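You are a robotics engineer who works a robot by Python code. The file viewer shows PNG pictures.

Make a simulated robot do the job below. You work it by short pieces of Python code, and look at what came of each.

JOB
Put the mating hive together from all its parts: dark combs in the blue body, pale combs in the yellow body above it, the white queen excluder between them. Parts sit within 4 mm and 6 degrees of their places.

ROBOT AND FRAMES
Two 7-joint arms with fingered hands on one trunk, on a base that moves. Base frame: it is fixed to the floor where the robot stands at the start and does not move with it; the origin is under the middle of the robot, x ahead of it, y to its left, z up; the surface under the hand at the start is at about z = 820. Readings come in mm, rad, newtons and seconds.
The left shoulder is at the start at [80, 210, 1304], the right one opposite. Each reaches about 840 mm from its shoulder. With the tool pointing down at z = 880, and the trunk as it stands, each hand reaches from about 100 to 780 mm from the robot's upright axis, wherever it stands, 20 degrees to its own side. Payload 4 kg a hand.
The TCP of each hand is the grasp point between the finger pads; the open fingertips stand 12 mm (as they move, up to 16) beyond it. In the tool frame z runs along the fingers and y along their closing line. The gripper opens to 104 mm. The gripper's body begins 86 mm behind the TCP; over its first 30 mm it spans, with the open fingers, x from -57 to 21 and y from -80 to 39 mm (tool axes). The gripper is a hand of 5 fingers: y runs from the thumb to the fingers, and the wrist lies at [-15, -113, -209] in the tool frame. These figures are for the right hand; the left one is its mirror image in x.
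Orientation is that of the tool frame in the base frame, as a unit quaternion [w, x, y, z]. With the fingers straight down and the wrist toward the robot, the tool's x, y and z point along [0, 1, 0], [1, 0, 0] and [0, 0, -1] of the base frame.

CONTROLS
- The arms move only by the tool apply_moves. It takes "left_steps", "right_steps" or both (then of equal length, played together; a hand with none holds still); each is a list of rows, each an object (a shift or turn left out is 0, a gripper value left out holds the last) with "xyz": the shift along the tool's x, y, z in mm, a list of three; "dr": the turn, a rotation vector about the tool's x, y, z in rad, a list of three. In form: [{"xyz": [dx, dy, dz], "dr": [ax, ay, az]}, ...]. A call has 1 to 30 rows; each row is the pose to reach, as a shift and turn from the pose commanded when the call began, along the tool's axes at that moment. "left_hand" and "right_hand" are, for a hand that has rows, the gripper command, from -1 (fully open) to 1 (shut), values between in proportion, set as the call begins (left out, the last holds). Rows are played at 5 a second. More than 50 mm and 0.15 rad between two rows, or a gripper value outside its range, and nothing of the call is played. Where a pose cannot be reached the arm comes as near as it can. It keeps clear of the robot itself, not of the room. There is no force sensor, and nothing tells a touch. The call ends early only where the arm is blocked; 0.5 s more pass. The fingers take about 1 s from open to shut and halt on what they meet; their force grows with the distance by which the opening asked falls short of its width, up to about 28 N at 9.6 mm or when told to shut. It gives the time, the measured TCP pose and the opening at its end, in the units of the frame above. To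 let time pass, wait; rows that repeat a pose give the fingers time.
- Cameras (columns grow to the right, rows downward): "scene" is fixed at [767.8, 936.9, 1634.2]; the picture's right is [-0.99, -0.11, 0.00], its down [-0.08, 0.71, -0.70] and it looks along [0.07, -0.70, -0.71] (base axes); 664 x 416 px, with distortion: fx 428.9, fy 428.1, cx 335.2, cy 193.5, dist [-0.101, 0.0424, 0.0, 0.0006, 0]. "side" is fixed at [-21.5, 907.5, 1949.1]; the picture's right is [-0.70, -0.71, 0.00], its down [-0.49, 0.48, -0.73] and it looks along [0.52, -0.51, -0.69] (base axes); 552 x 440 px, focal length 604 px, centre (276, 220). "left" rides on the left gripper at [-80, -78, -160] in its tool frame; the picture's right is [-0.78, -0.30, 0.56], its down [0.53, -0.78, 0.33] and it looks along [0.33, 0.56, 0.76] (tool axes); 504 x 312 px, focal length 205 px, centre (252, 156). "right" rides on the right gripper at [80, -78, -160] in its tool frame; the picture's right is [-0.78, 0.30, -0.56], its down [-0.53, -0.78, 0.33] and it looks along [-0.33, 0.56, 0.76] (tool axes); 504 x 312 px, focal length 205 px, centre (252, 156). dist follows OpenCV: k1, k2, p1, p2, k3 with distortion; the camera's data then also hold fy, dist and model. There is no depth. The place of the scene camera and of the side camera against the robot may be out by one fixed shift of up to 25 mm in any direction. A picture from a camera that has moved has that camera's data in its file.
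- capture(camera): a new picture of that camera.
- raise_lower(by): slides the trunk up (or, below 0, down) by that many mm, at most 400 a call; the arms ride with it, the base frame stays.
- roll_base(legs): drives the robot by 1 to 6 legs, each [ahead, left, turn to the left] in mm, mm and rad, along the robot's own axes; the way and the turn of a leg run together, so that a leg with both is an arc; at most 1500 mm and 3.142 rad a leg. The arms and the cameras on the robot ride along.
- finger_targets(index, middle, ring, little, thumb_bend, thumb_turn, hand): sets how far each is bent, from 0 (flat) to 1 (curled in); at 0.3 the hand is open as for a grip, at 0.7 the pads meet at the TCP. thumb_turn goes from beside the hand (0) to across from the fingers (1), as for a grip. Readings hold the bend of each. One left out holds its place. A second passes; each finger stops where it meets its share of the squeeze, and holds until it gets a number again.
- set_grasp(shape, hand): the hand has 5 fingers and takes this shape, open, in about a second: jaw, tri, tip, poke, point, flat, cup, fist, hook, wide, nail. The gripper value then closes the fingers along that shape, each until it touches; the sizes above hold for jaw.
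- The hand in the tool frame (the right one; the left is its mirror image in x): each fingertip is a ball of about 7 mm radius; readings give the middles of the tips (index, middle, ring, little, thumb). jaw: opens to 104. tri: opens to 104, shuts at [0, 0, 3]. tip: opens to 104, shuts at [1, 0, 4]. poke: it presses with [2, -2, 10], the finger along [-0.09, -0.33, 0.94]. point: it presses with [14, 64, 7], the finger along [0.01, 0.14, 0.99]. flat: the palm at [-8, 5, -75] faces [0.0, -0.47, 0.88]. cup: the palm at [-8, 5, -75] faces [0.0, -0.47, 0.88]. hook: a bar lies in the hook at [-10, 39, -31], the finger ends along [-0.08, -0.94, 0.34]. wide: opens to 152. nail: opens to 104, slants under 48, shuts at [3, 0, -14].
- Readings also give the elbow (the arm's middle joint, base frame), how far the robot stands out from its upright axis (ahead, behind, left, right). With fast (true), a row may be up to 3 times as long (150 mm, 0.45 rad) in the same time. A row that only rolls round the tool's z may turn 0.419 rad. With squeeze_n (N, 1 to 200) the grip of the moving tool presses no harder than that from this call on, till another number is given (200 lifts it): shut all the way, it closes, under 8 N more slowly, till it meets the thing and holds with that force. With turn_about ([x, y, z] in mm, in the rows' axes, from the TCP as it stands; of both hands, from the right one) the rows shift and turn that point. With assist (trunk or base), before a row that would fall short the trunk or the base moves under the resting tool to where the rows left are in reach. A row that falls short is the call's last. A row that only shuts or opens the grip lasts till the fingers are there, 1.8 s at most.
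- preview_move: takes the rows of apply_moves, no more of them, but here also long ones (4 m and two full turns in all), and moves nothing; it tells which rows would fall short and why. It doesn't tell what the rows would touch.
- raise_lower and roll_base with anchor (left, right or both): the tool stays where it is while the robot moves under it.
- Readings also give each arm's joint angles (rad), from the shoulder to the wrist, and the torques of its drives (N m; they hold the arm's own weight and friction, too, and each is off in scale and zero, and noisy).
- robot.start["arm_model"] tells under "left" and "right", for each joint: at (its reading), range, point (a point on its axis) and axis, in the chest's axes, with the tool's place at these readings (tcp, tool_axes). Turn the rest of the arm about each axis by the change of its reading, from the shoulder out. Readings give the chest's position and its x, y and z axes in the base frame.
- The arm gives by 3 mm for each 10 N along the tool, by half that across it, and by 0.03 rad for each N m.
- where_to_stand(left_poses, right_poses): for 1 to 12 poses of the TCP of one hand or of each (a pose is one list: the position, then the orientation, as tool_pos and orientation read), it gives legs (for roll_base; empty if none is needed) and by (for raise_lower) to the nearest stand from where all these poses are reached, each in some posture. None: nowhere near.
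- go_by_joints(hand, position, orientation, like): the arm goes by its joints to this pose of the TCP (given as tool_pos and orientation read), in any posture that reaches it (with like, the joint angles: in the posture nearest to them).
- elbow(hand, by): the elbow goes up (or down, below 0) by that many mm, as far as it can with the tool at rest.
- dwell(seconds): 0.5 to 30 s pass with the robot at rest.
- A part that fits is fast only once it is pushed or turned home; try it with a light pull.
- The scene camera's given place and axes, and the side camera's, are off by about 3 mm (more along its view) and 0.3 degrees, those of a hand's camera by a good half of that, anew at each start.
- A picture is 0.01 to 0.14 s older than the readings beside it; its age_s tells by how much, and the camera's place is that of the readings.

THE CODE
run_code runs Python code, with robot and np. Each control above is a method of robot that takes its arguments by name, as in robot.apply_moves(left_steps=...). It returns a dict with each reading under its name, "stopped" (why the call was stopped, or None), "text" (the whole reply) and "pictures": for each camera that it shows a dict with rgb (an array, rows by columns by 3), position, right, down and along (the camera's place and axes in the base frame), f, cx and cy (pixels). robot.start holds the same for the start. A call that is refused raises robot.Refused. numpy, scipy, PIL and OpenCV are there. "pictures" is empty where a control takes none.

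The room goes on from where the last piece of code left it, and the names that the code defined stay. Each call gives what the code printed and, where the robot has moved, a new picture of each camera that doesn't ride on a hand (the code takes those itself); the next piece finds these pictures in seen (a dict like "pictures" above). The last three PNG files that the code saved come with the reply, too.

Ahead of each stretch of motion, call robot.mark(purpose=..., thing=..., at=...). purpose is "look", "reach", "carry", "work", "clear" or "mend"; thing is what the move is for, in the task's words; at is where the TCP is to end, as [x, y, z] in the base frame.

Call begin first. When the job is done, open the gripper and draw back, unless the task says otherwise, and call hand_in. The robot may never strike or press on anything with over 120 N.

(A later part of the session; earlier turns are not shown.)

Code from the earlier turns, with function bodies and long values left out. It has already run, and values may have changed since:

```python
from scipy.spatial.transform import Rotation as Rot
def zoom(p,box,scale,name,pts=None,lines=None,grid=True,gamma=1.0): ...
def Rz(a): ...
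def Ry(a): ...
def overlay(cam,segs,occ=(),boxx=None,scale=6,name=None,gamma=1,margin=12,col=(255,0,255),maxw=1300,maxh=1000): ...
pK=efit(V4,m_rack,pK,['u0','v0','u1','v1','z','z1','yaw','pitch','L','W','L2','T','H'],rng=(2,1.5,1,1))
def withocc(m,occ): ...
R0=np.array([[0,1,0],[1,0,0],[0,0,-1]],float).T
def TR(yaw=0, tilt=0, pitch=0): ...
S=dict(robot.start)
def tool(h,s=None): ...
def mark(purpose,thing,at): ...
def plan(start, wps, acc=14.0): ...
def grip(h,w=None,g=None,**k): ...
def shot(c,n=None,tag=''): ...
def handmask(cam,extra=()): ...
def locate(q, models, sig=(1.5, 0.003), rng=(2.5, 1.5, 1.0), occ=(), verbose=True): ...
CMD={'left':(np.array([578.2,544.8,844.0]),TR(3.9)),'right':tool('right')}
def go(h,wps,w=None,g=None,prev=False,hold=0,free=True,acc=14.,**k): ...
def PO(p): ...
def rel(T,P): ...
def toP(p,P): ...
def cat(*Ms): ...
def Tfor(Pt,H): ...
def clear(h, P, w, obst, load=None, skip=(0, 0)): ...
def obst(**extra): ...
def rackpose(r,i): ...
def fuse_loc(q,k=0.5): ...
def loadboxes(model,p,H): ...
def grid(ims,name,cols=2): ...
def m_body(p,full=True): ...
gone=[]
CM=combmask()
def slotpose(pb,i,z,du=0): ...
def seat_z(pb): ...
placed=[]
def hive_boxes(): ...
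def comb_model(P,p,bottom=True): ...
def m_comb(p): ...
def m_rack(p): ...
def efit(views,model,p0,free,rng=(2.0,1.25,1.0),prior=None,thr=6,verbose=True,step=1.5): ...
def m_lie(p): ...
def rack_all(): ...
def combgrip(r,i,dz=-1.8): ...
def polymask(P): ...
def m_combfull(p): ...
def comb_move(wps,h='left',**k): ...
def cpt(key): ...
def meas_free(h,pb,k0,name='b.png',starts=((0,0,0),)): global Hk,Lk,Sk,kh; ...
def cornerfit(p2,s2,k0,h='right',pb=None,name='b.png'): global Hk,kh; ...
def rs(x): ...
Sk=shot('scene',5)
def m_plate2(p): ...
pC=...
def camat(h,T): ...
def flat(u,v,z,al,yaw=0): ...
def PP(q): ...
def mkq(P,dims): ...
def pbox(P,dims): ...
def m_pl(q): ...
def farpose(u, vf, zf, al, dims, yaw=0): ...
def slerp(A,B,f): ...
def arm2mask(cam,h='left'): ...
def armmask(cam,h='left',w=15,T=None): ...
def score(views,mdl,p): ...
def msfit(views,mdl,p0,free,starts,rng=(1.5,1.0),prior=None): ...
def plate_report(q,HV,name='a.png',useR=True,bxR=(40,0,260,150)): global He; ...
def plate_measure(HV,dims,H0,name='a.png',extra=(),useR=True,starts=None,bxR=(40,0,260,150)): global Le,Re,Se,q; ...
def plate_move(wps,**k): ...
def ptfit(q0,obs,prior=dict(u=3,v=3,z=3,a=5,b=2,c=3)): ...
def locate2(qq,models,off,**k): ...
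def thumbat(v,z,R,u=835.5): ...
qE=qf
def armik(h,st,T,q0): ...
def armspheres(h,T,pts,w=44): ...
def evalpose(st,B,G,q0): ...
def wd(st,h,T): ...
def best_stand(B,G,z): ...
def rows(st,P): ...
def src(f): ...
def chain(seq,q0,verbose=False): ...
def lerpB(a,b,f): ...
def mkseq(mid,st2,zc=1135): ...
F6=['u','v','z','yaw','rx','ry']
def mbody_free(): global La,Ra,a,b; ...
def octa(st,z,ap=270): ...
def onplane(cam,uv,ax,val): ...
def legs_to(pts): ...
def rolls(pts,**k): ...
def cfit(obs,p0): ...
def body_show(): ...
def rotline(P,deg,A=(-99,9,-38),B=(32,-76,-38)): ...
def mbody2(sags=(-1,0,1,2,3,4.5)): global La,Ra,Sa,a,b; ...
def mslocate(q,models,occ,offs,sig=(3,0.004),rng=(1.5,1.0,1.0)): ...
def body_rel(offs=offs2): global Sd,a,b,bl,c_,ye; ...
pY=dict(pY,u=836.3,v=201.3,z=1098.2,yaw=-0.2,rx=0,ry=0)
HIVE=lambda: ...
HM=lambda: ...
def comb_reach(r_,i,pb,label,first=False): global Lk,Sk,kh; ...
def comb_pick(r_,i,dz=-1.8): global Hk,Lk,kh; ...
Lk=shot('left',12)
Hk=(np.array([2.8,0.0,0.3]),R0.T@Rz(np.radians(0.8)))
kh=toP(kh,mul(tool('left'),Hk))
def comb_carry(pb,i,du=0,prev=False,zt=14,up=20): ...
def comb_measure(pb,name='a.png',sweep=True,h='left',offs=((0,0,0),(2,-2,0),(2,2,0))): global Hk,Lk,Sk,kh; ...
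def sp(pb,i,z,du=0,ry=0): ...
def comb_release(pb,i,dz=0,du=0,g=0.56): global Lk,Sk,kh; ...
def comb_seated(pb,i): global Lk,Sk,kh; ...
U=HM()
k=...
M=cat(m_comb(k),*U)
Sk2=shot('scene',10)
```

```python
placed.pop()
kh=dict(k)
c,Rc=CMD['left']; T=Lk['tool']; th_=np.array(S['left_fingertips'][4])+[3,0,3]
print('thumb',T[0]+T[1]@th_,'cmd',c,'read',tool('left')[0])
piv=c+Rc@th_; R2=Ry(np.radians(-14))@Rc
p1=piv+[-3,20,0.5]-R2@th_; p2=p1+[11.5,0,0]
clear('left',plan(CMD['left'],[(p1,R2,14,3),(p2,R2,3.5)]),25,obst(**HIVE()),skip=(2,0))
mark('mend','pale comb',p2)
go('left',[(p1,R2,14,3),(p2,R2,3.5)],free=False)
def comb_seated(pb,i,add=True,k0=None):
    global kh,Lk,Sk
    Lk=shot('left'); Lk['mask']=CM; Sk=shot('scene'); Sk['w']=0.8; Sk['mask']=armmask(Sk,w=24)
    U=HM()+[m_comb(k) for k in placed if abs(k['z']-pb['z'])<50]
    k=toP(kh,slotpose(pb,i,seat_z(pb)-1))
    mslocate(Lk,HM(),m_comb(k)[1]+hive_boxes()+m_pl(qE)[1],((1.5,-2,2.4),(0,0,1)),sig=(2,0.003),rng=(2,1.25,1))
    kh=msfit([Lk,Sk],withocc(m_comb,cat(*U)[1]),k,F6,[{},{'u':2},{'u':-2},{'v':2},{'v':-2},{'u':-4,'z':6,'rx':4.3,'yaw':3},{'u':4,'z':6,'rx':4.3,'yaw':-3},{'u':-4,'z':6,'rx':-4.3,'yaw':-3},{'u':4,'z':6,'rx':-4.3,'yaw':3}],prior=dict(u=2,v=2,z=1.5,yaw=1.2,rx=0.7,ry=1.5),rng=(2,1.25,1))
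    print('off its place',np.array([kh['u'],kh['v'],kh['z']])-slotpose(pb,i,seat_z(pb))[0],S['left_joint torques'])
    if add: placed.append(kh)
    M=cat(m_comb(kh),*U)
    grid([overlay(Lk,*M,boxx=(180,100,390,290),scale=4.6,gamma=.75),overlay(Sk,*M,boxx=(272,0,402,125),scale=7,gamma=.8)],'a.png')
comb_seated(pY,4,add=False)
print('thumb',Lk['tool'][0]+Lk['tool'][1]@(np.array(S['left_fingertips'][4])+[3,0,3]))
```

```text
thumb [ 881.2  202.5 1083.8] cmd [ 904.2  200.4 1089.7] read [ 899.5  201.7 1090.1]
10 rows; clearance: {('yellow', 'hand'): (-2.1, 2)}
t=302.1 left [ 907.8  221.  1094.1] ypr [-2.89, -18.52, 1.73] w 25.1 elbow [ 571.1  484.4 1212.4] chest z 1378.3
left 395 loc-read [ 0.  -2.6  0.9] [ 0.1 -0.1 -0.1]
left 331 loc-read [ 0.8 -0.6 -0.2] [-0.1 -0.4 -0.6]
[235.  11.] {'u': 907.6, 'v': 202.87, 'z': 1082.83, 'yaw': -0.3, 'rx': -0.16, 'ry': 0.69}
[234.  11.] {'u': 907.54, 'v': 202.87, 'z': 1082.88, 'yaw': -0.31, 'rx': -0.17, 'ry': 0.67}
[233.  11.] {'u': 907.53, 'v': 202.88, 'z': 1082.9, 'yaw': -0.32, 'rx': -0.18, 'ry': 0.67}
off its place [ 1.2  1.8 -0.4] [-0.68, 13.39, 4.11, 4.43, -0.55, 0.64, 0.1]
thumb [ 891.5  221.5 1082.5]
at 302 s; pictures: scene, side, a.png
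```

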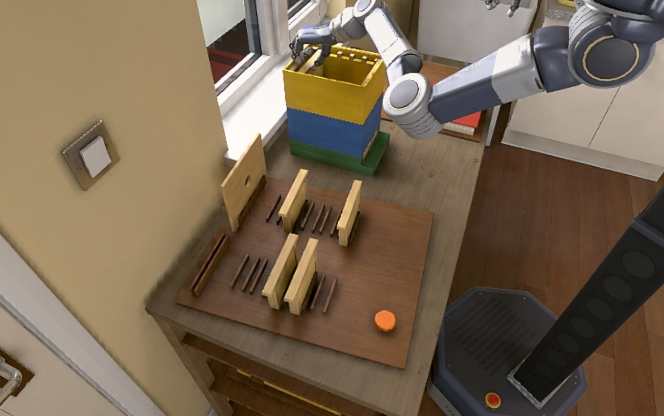

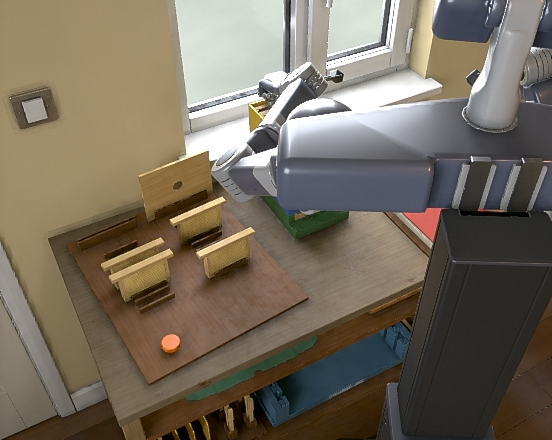

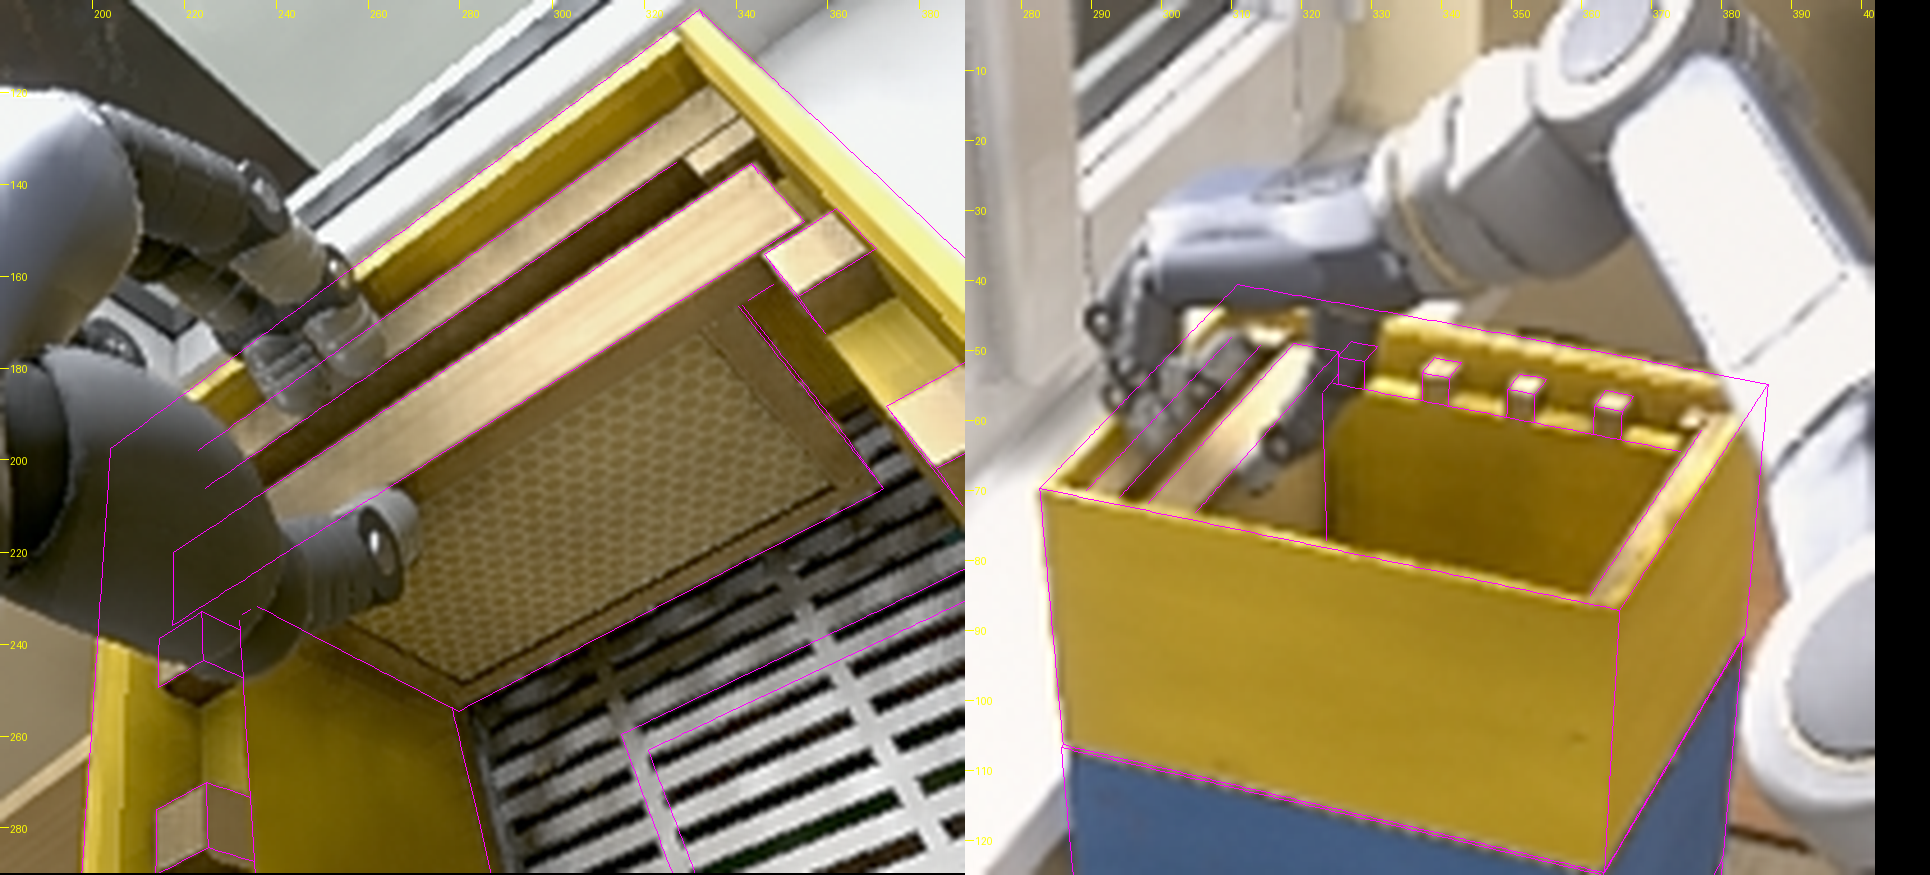

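```python
placed.append(kh)
def comb_reach(r_,i,pb,label,back=0):
    global Lk,Sk,kh
    g=combgrip(r_,i); c,Rc=CMD['left']; top=pb['z']+48
    wp=[(np.array([c[0]-back,c[1],top]),Rc,20,24),(np.array([(2*c[0]+g[0][0])/3,c[1]+175,top]),g[1],42,70)]
    wp+=[(np.array([g[0][0],g[0][1],1010]),g[1],42,55),(g[0]+[0,0,28],g[1],28)]
    clear('left',plan(CMD['left'],wp),28,obst(**HIVE()),skip=(2,0))
    mark('reach',label,g[0]); r=go('left',wp,g=0.49,squeeze_n=19)
    comb_look(r_,i,pb)
def comb_look(r_,i,pb):
    global Lk,Sk,kh
    Lk=shot('left'); Lk['mask']=handmask('left'); Sk=shot('scene'); Sk['mask']=armmask(Sk,w=28)
    locate(Lk,[rack_all(),m_plate2(pC)]+HM(),sig=(1.5,0.002),rng=(3,2,1.5,1)); fuse_loc(Lk,0.3)
    others=m_rack(dict(pK,gone=gone+[(r_,i)]))[1]
    kh=msfit([Lk,Sk],withocc(lambda p:comb_model(PO(p),pK,False),others),rackpose(r_,i),['u','v','yaw','ry'],[{},{'v':3},{'v':-3}],rng=(2.5,1.5,1),prior=dict(u=3,v=3,yaw=1,ry=2)); print({a:round(float(b),1) for a,b in rackpose(r_,i).items()},S['left_fingertips'],'cmd',CMD['left'][0])
    grid([overlay(Lk,*cat(m_rack(dict(pK,gone=gone+[(r_,i)])),m_comb(kh),m_plate2(pC),*HM()),boxx=(180,0,504,312),scale=3,gamma=.75),overlay(Sk,*cat(*[m_comb(k) for k in placed if abs(k['z']-pb['z'])<50],m_body(pb)),boxx=(272,20,402,145),scale=7,gamma=.8)],'a.png')
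comb_reach(1,2,pY,'pale comb',back=8)
```

```text
19 rows; clearance: {('rack', 'hand'): (15.4, 18), ('yellow', 'hand'): (29.6, 3.5), ('combs', 'hand'): (42.3, 2)}
t=306.8 left [761.2 695.3 938.5] ypr [4.25, 0.02, 0.16] w 26.7 elbow [ 372.5  584.4 1103.4] chest z 1377.2
located tool [761.3 695.9 939.8] [4.3, -0.14, 0.14] read [761.2 695.3 938.5] [4.25, 0.02, 0.16] n 845 med 0.24
[111.  62.] {'u': 761.49, 'v': 696.12, 'yaw': 5.25, 'ry': 0.43}
[111.  61.] {'u': 761.49, 'v': 696.09, 'yaw': 5.25, 'ry': 0.42}
[111.  61.] {'u': 761.5, 'v': 696.05, 'yaw': 5.24, 'ry': 0.41}
{'u': 761.5, 'v': 695.7, 'z': 915.4, 'yaw': 5.1, 'rx': 0.0, 'ry': 0.0} [[-9.3, 20.0, 4.3], [7.9, 21.0, 3.2], [24.8, -6.5, -55.9], [35.5, -8.5, -62.0], [0.5, -21.1, 2.7]] cmd [761.6 695.7 940.2]
at 307 s; pictures: scene, side, a.png
```

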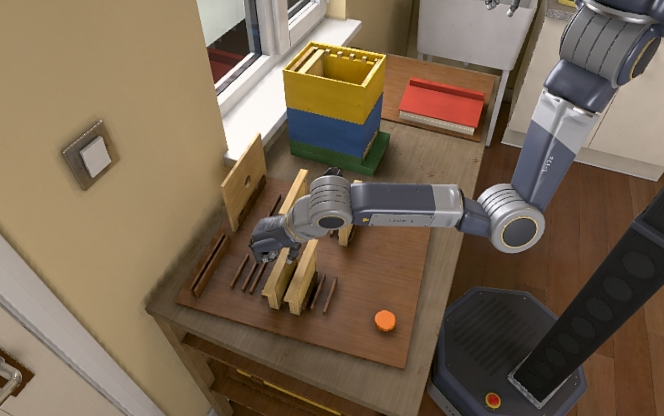

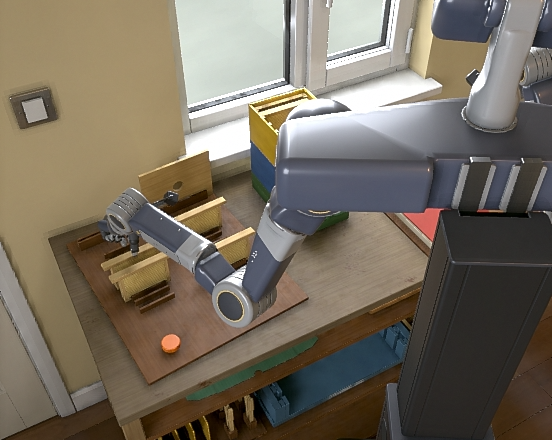

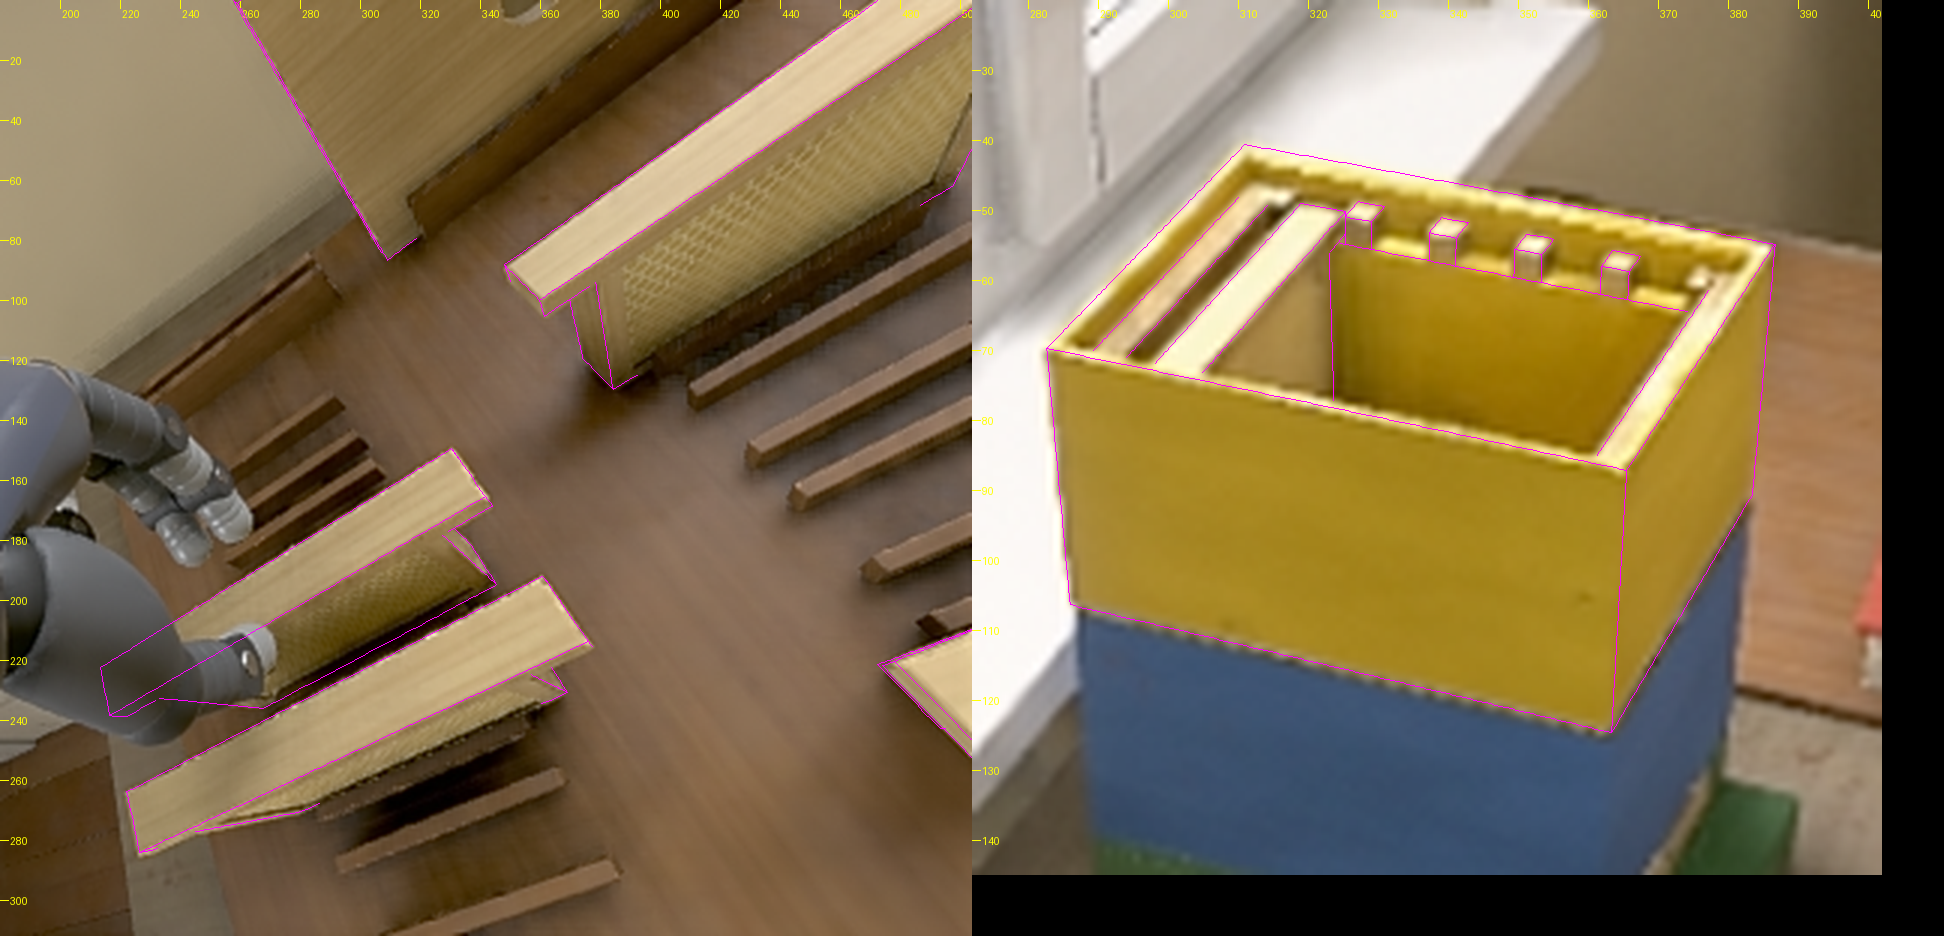

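```python
def comb_pick(r_,i,dz=-1.8):
    global kh,Hk,Lk
    k=dict(kh); d=Rz(np.radians(k['yaw']))@[1,0,0]; g=(np.array([k['u'],k['v'],pK['z']+dz])+d*0.5,TR(k['yaw']-1))
    go('left',[(*g,12)]); grip('left',g=1.0,squeeze_n=19); gone.append((r_,i))
    Lk=shot('left'); Lk['mask']=CM
    locate(Lk,[rack_all(),m_plate2(pC)]+HM(),occ=m_comb(k)[1],sig=(1.2,0.002),rng=(2,1.25,1))
    kh=efit([Lk],withocc(lambda p:comb_model(PO(p),pK,False),m_rack(pK)[1]),k,['u','v','z','yaw','ry'],prior=dict(u=2,v=1.5,z=0.3,yaw=2,ry=3),rng=(3,2,1,1))
    H=rel(Lk['tool'],PO(kh)); print('in hand',H[0],np.degrees(Rot.from_matrix(R0@H[1]).as_rotvec())); Hk=(np.array([H[0][0]+0.5,0.8,H[0][2]+1.0]),R0.T@Rz(np.radians(1.0))); fuse_loc(Lk,0.2)
    overlay(Lk,*cat(rack_all(),m_comb(kh)),boxx=(170,90,400,290),scale=4,gamma=.7,name='b.png')
    return 10.5<S['left_width']<18.5 and np.abs(H[0][:2]).max()<4 and H[0][2]<1.3
def comb_carry(pb,i,du=0,prev=False,zt=14,up=20,dv=2.0):
    c,Rc=CMD['left']; T0=Tfor(slotpose(pb,i,pb['z']+100,du),Hk); T1=Tfor(slotpose(pb,i,pb['z']+zt,du),Hk); top=T0[0][2]+26
    T0=(T0[0]+[0,dv+1,0],T0[1]); T1=(T1[0]+[0,dv-0.5,0],T1[1])
    wp=[(c+[0,0,up],Rc,12,4)]
    if c[1]>600: wp+=[(np.array([c[0],c[1],1040]),Rc,40,50),(np.array([(c[0]+T0[0][0])/2,T0[0][1]+235,top]),T0[1],42,90)]
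    else: wp+=[(np.array([c[0],c[1],top]),Rc,42,115)]
    wp+=[(np.array([T0[0][0],T0[0][1],top]),T0[1],40,24)]
    wp+=[(*T1,18)] if zt>80 else [(*T0,16,5),(*T1,22)]
    clear('left',plan(CMD['left'],wp),15,obst(**HIVE()),load=loadboxes(m_comb,kh,Hk),skip=(1,0))
    if prev: return go('left',wp,prev=True)
    mark('carry','pale comb',Tfor(slotpose(pb,i,seat_z(pb)+6,du),Hk)[0])
    return go('left',wp)
ok=comb_pick(1,2); print(ok)
if ok:
    r=comb_carry(pY,3,du=-0.5,zt=13); comb_measure(pY,offs=((1.5,-2.5,2.4),(0,0,1)))
```

```text
t=307.8 left [763.1 696.6 915.2] ypr [4.25, 0.02, 0.16] w 26.7 elbow [ 370.5  583.  1103.7] chest z 1377.3
t=309.1 left [763.3 696.2 915. ] ypr [4.25, 0.02, 0.16] w 15.0 elbow [ 370.5  583.  1103.7] chest z 1377.2
[[-7.9, 14.1, 3.8], [9.2, 14.0, 4.5], [25.5, -6.1, -59.5], [35.5, -7.7, -66.1], [0.2, -15.4, 3.2]]
located tool [762.2 696.9 917.5] [4.11, -0.16, 0.28] read [763.3 696.2 915. ] [4.25, 0.02, 0.16] n 628 med 0.22
{'u': 764.07, 'v': 694.74, 'z': 915.66, 'yaw': 5.39, 'ry': 3.46} [(150, 0.16)]
in hand [-2.2  1.7  1.8] [-0.3  3.6  1.3]
False
at 309 s; pictures: scene, side, b.png
```

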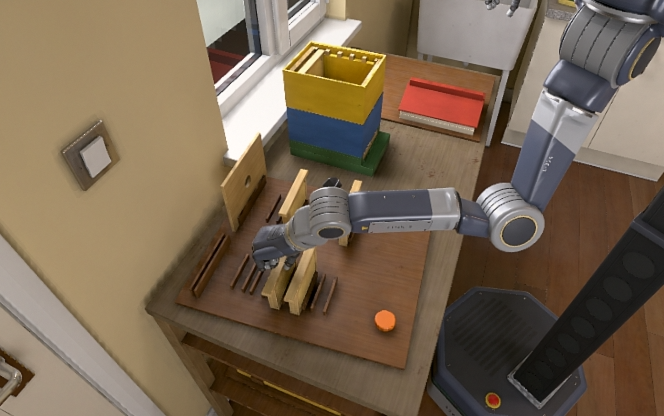

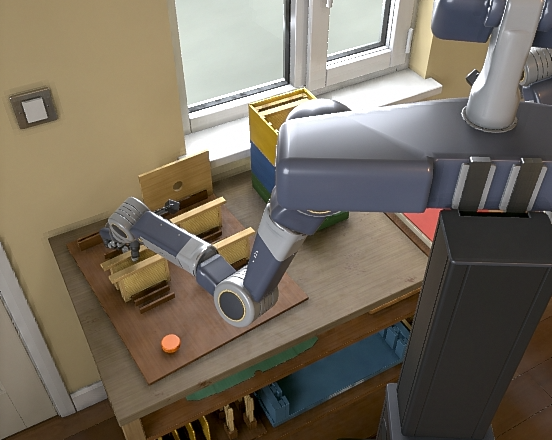

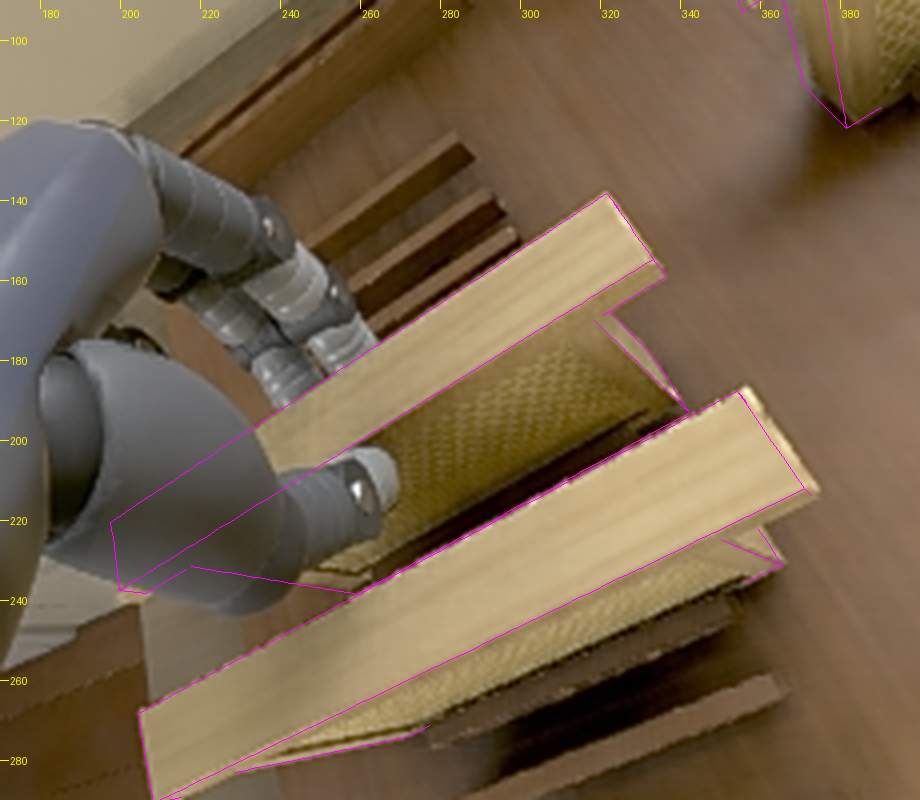

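```python
Hk=(np.array([-1.6,1.2,1.4]),R0.T@Rz(np.radians(1.2)))
r=comb_carry(pY,3,du=0,zt=13); comb_measure(pY,offs=((1.5,-2.5,2.4),(0,0,1)))
```

```text
25 rows; clearance: {('table', 'load'): (28.0, 1), ('rack', 'hand'): (18.3, 1), ('rack', 'load'): (28.5, 1), ('yellow', 'hand'): (32.1, 24), ('yellow', 'load'): (3.9, 24), ('blue', 'load'): (40.8, 24), ('combs', 'hand'): (19.3, 24), ('combs', 'load'): (16.2, 24), ('excl', 'load'): (43.5, 24)}
t=315.3 left [ 866.7  204.4 1112.8] ypr [-1.29, -0.05, -0.32] w 14.3 elbow [ 574.7  448.2 1218.9] chest z 1377.6
left 469 loc-read [ 0.3 -2.8  1.8] [ 0.  -0.1  0. ]
left 469 loc-read [ 0.3 -2.8  1.8] [ 0.  -0.1  0.1]
comb {'u': 867.23, 'v': 201.97, 'z': 1113.38, 'yaw': 0.06, 'rx': 0.75, 'ry': 1.28} score [155.  33.]
cmd [ 869.3  204.3 1112.7] tq [-0.07, 14.6, 3.63, 5.65, -0.52, 0.66, 0.06] w 14.3 in hand [0.4 0.2 1.3]
at 315 s; pictures: scene, side, a.png
```

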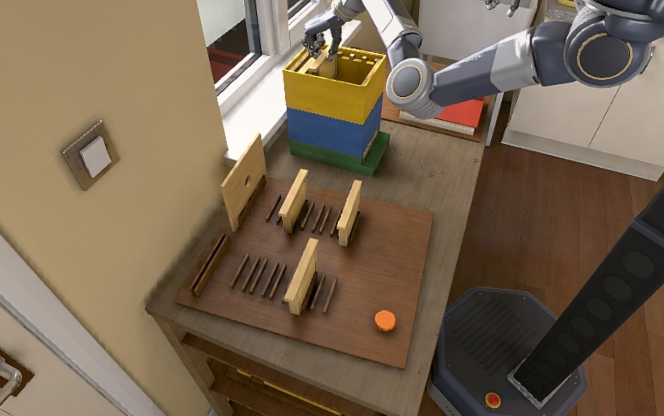

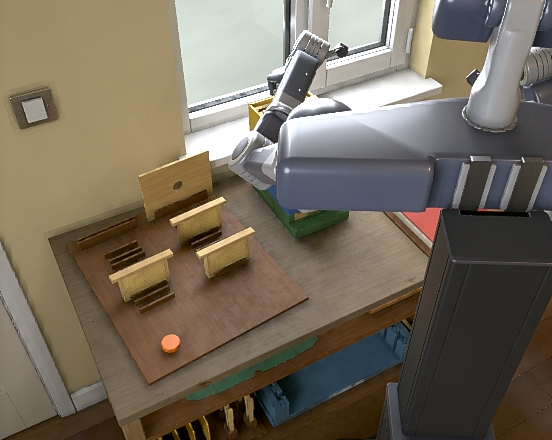

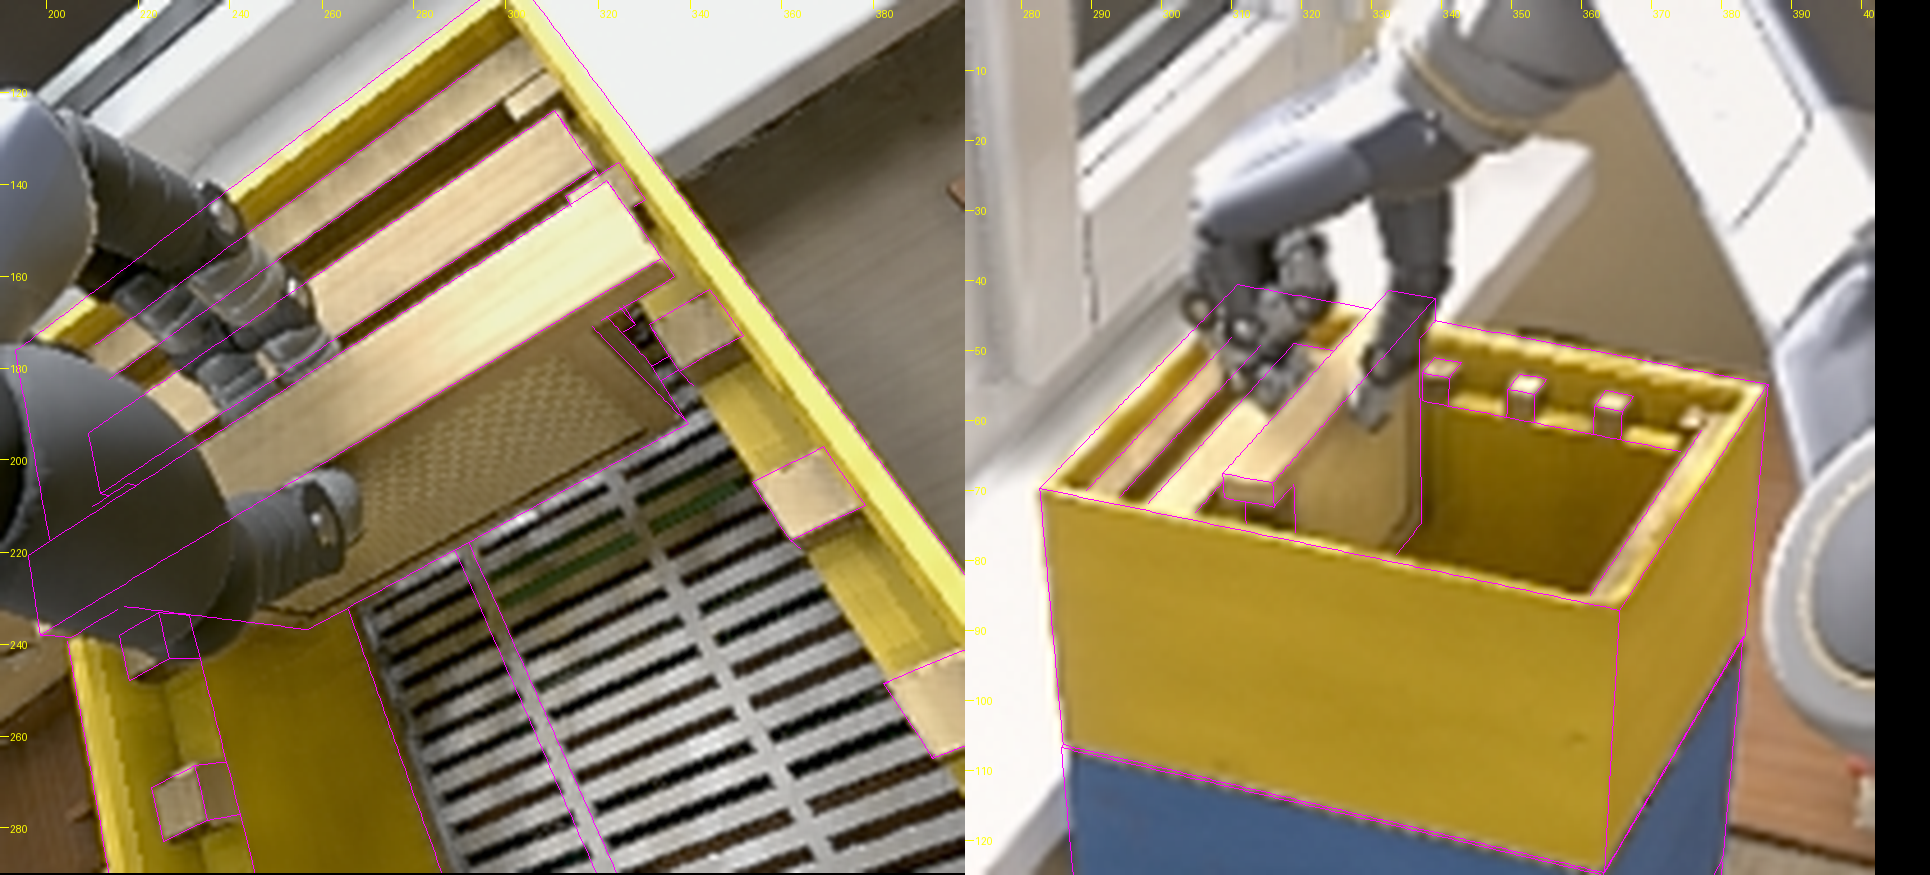

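```python
comb_move([(sp(pY,3,pY['z']+11.5,-0.7,0.5),5,1.5),(sp(pY,3,seat_z(pY)+14,-0.7,0.3),7)])
comb_measure(pY,sweep=False,offs=((0.5,-2.5,2),))
```

```text
t=316.5 left [ 871.5  203.7 1096. ] ypr [-2.02, -1.2, -0.88] w 14.4 elbow [ 570.2  454.5 1213.1] chest z 1377.6
left 499 loc-read [-0.2 -2.6  1.9] [ 0.1 -0.1  0.1]
comb {'u': 871.91, 'v': 202.1, 'z': 1096.29, 'yaw': -2.01, 'rx': -0.28, 'ry': 0.78} score [160.  27.]
cmd [ 872.7  203.5 1096.5] tq [0.64, 14.41, 3.57, 6.06, -0.64, 0.68, 0.03] w 14.4 in hand [1.1 0.6 1.6]
at 317 s; pictures: scene, side, a.png
```

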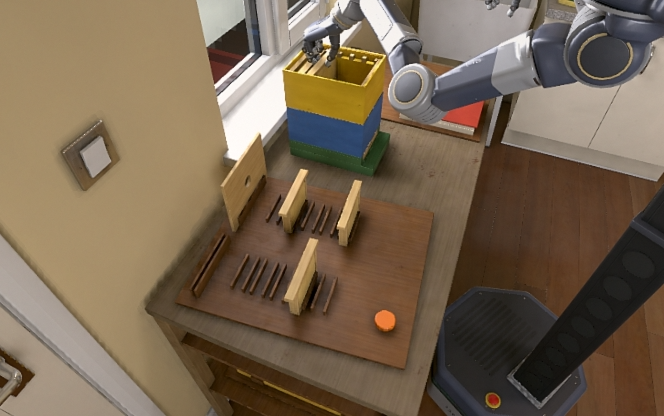

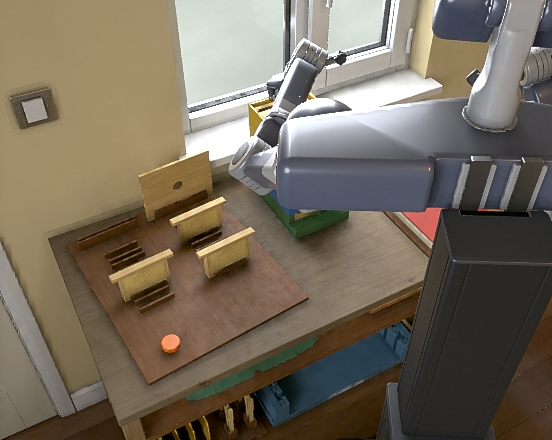

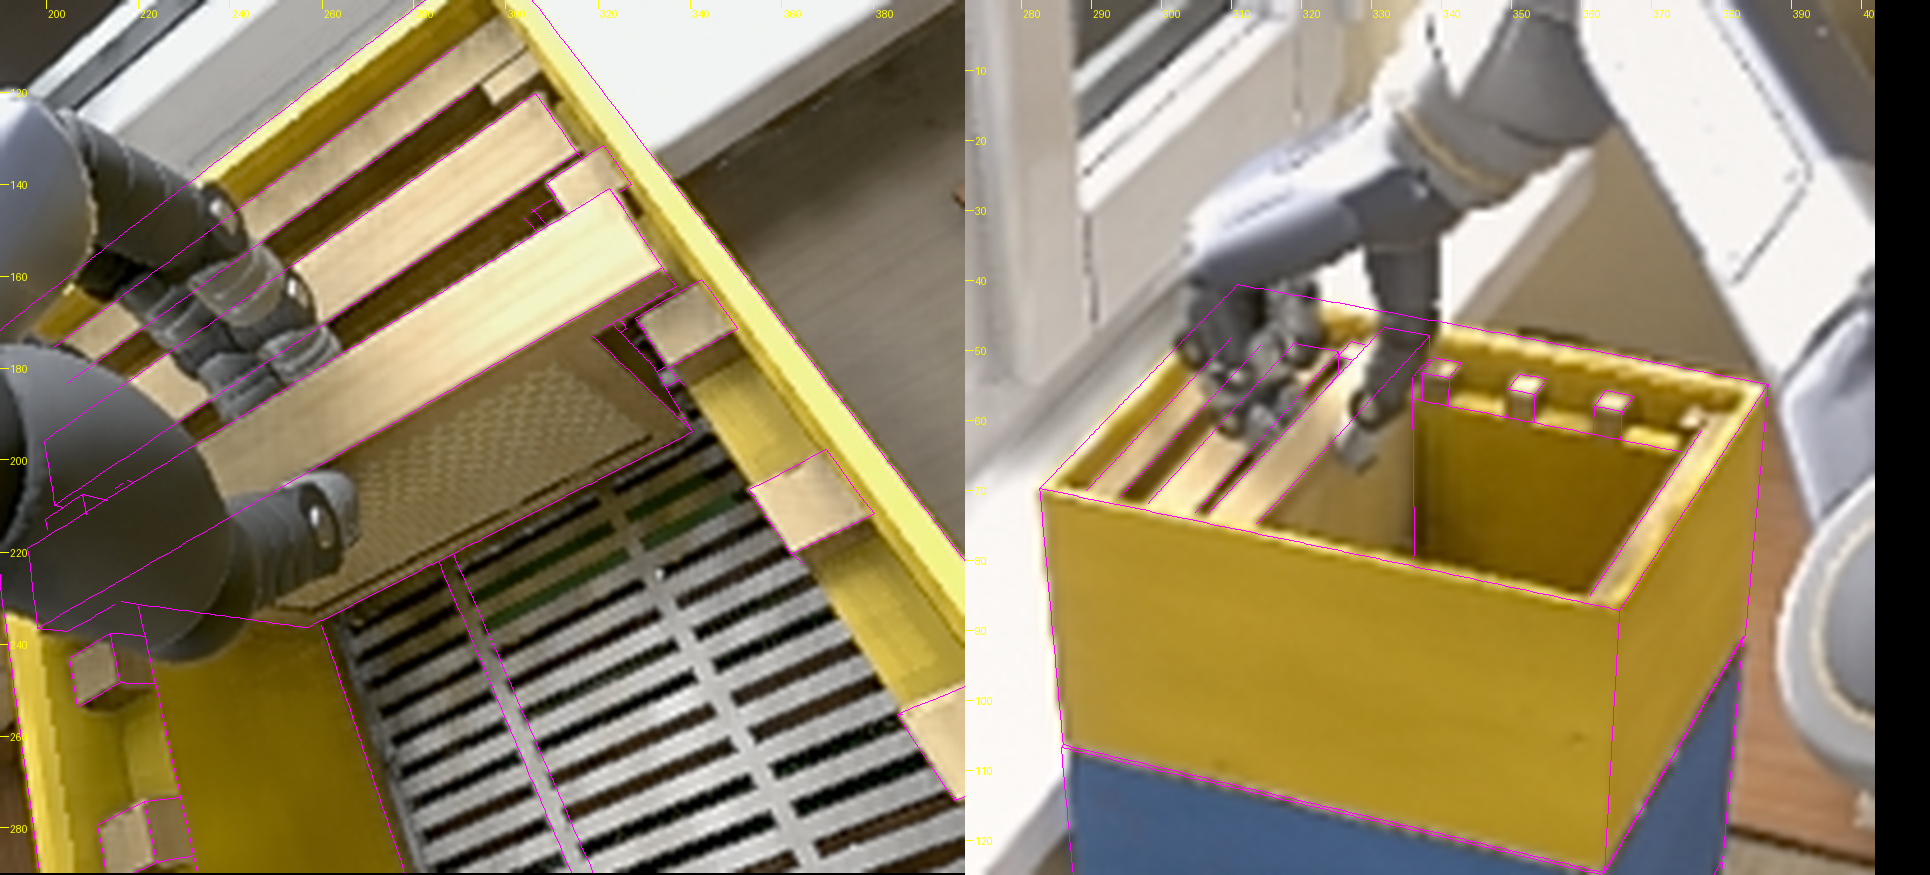

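```python
comb_move([(sp(pY,3,1096.5,0,0.3),2.5,0.5),(sp(pY,3,seat_z(pY)+6.5,0,0),3.5)])
comb_measure(pY,sweep=False,offs=((0,-2.5,2),))
```

```text
t=318.3 left [ 870.7  202.4 1088.5] ypr [-0.39, -1.63, -0.51] w 14.4 elbow [ 566.5  449.7 1209.2] chest z 1377.6
left 503 loc-read [ 0.3 -1.6  0.9] [ 0.  -0.1  0.1]
comb {'u': 871.41, 'v': 201.15, 'z': 1088.79, 'yaw': -0.57, 'rx': -1.05, 'ry': 2.35} score [168.  15.]
cmd [ 872.1  202.6 1090. ] tq [0.05, 15.09, 3.82, 5.59, -0.47, 0.77, -0.05] w 14.4 in hand [0.4 0.3 0.6]
at 318 s; pictures: scene, side, a.png
```

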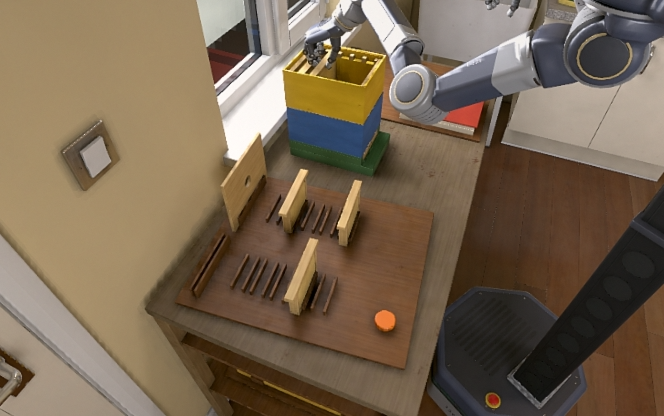

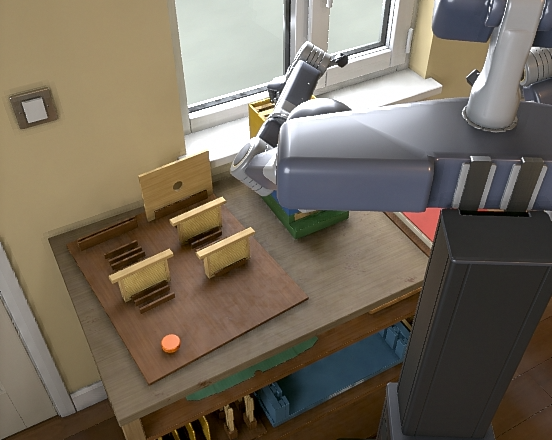

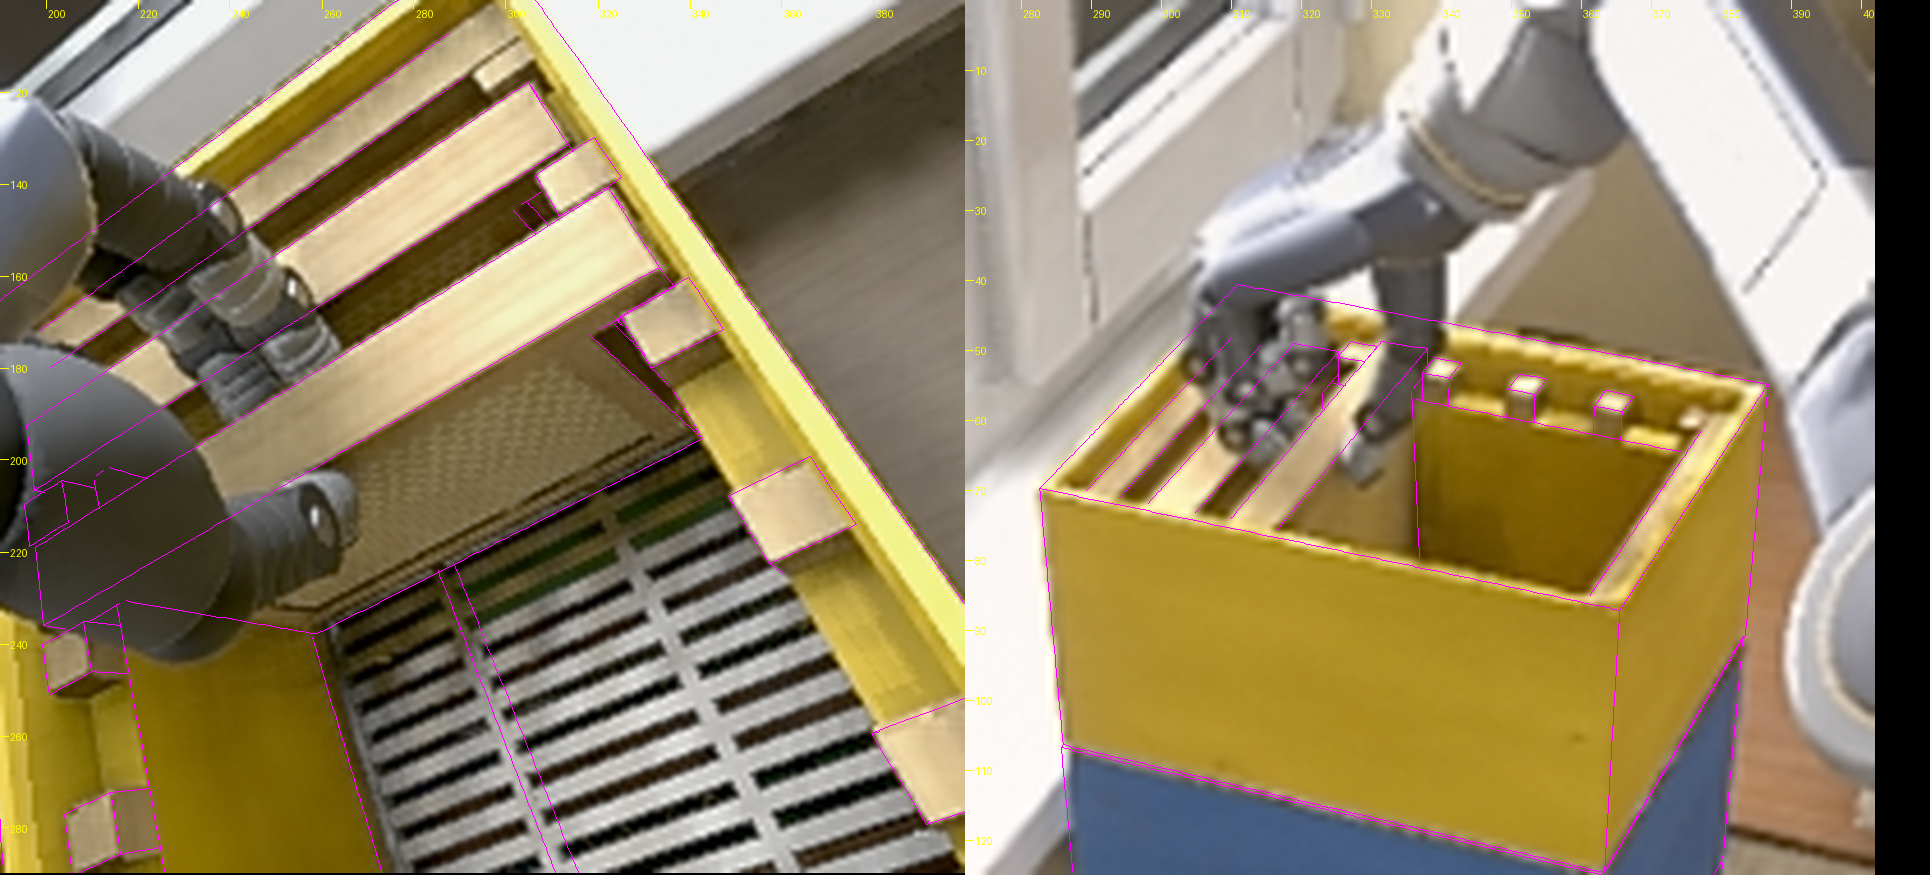

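```python
comb_release(pY,3)
```

```text
t=319.6 left [ 870.8  202.4 1089. ] ypr [-0.39, -1.72, -0.58] w 21.5 elbow [ 567.4  449.9 1212.1] chest z 1377.6
[[-7.8, 17.8, 3.9], [9.6, 17.3, 4.2], [25.5, -3.8, -64.0], [37.5, -5.9, -69.5], [1.2, -18.6, 2.3]]
left 511 loc-read [ 0.4 -1.5  0.9] [ 0.  -0.1  0.1]
left 511 loc-read [ 0.4 -1.5  0.9] [ 0.  -0.1  0.1]
[166.  15.] {'u': 871.26, 'v': 201.19, 'z': 1082.35, 'yaw': -0.33, 'rx': -0.57, 'ry': 0.89}
[166.  14.] {'u': 871.36, 'v': 201.2, 'z': 1082.15, 'yaw': -0.33, 'rx': -0.56, 'ry': 0.92}
[166.  14.] {'u': 871.37, 'v': 201.21, 'z': 1082.13, 'yaw': -0.33, 'rx': -0.58, 'ry': 0.92}
off its place [-0.1  0.  -0.9] [0.15, 14.6, 3.49, 5.25, -0.55, 0.64, 0.04]
at 320 s; pictures: scene, side, a.png
```

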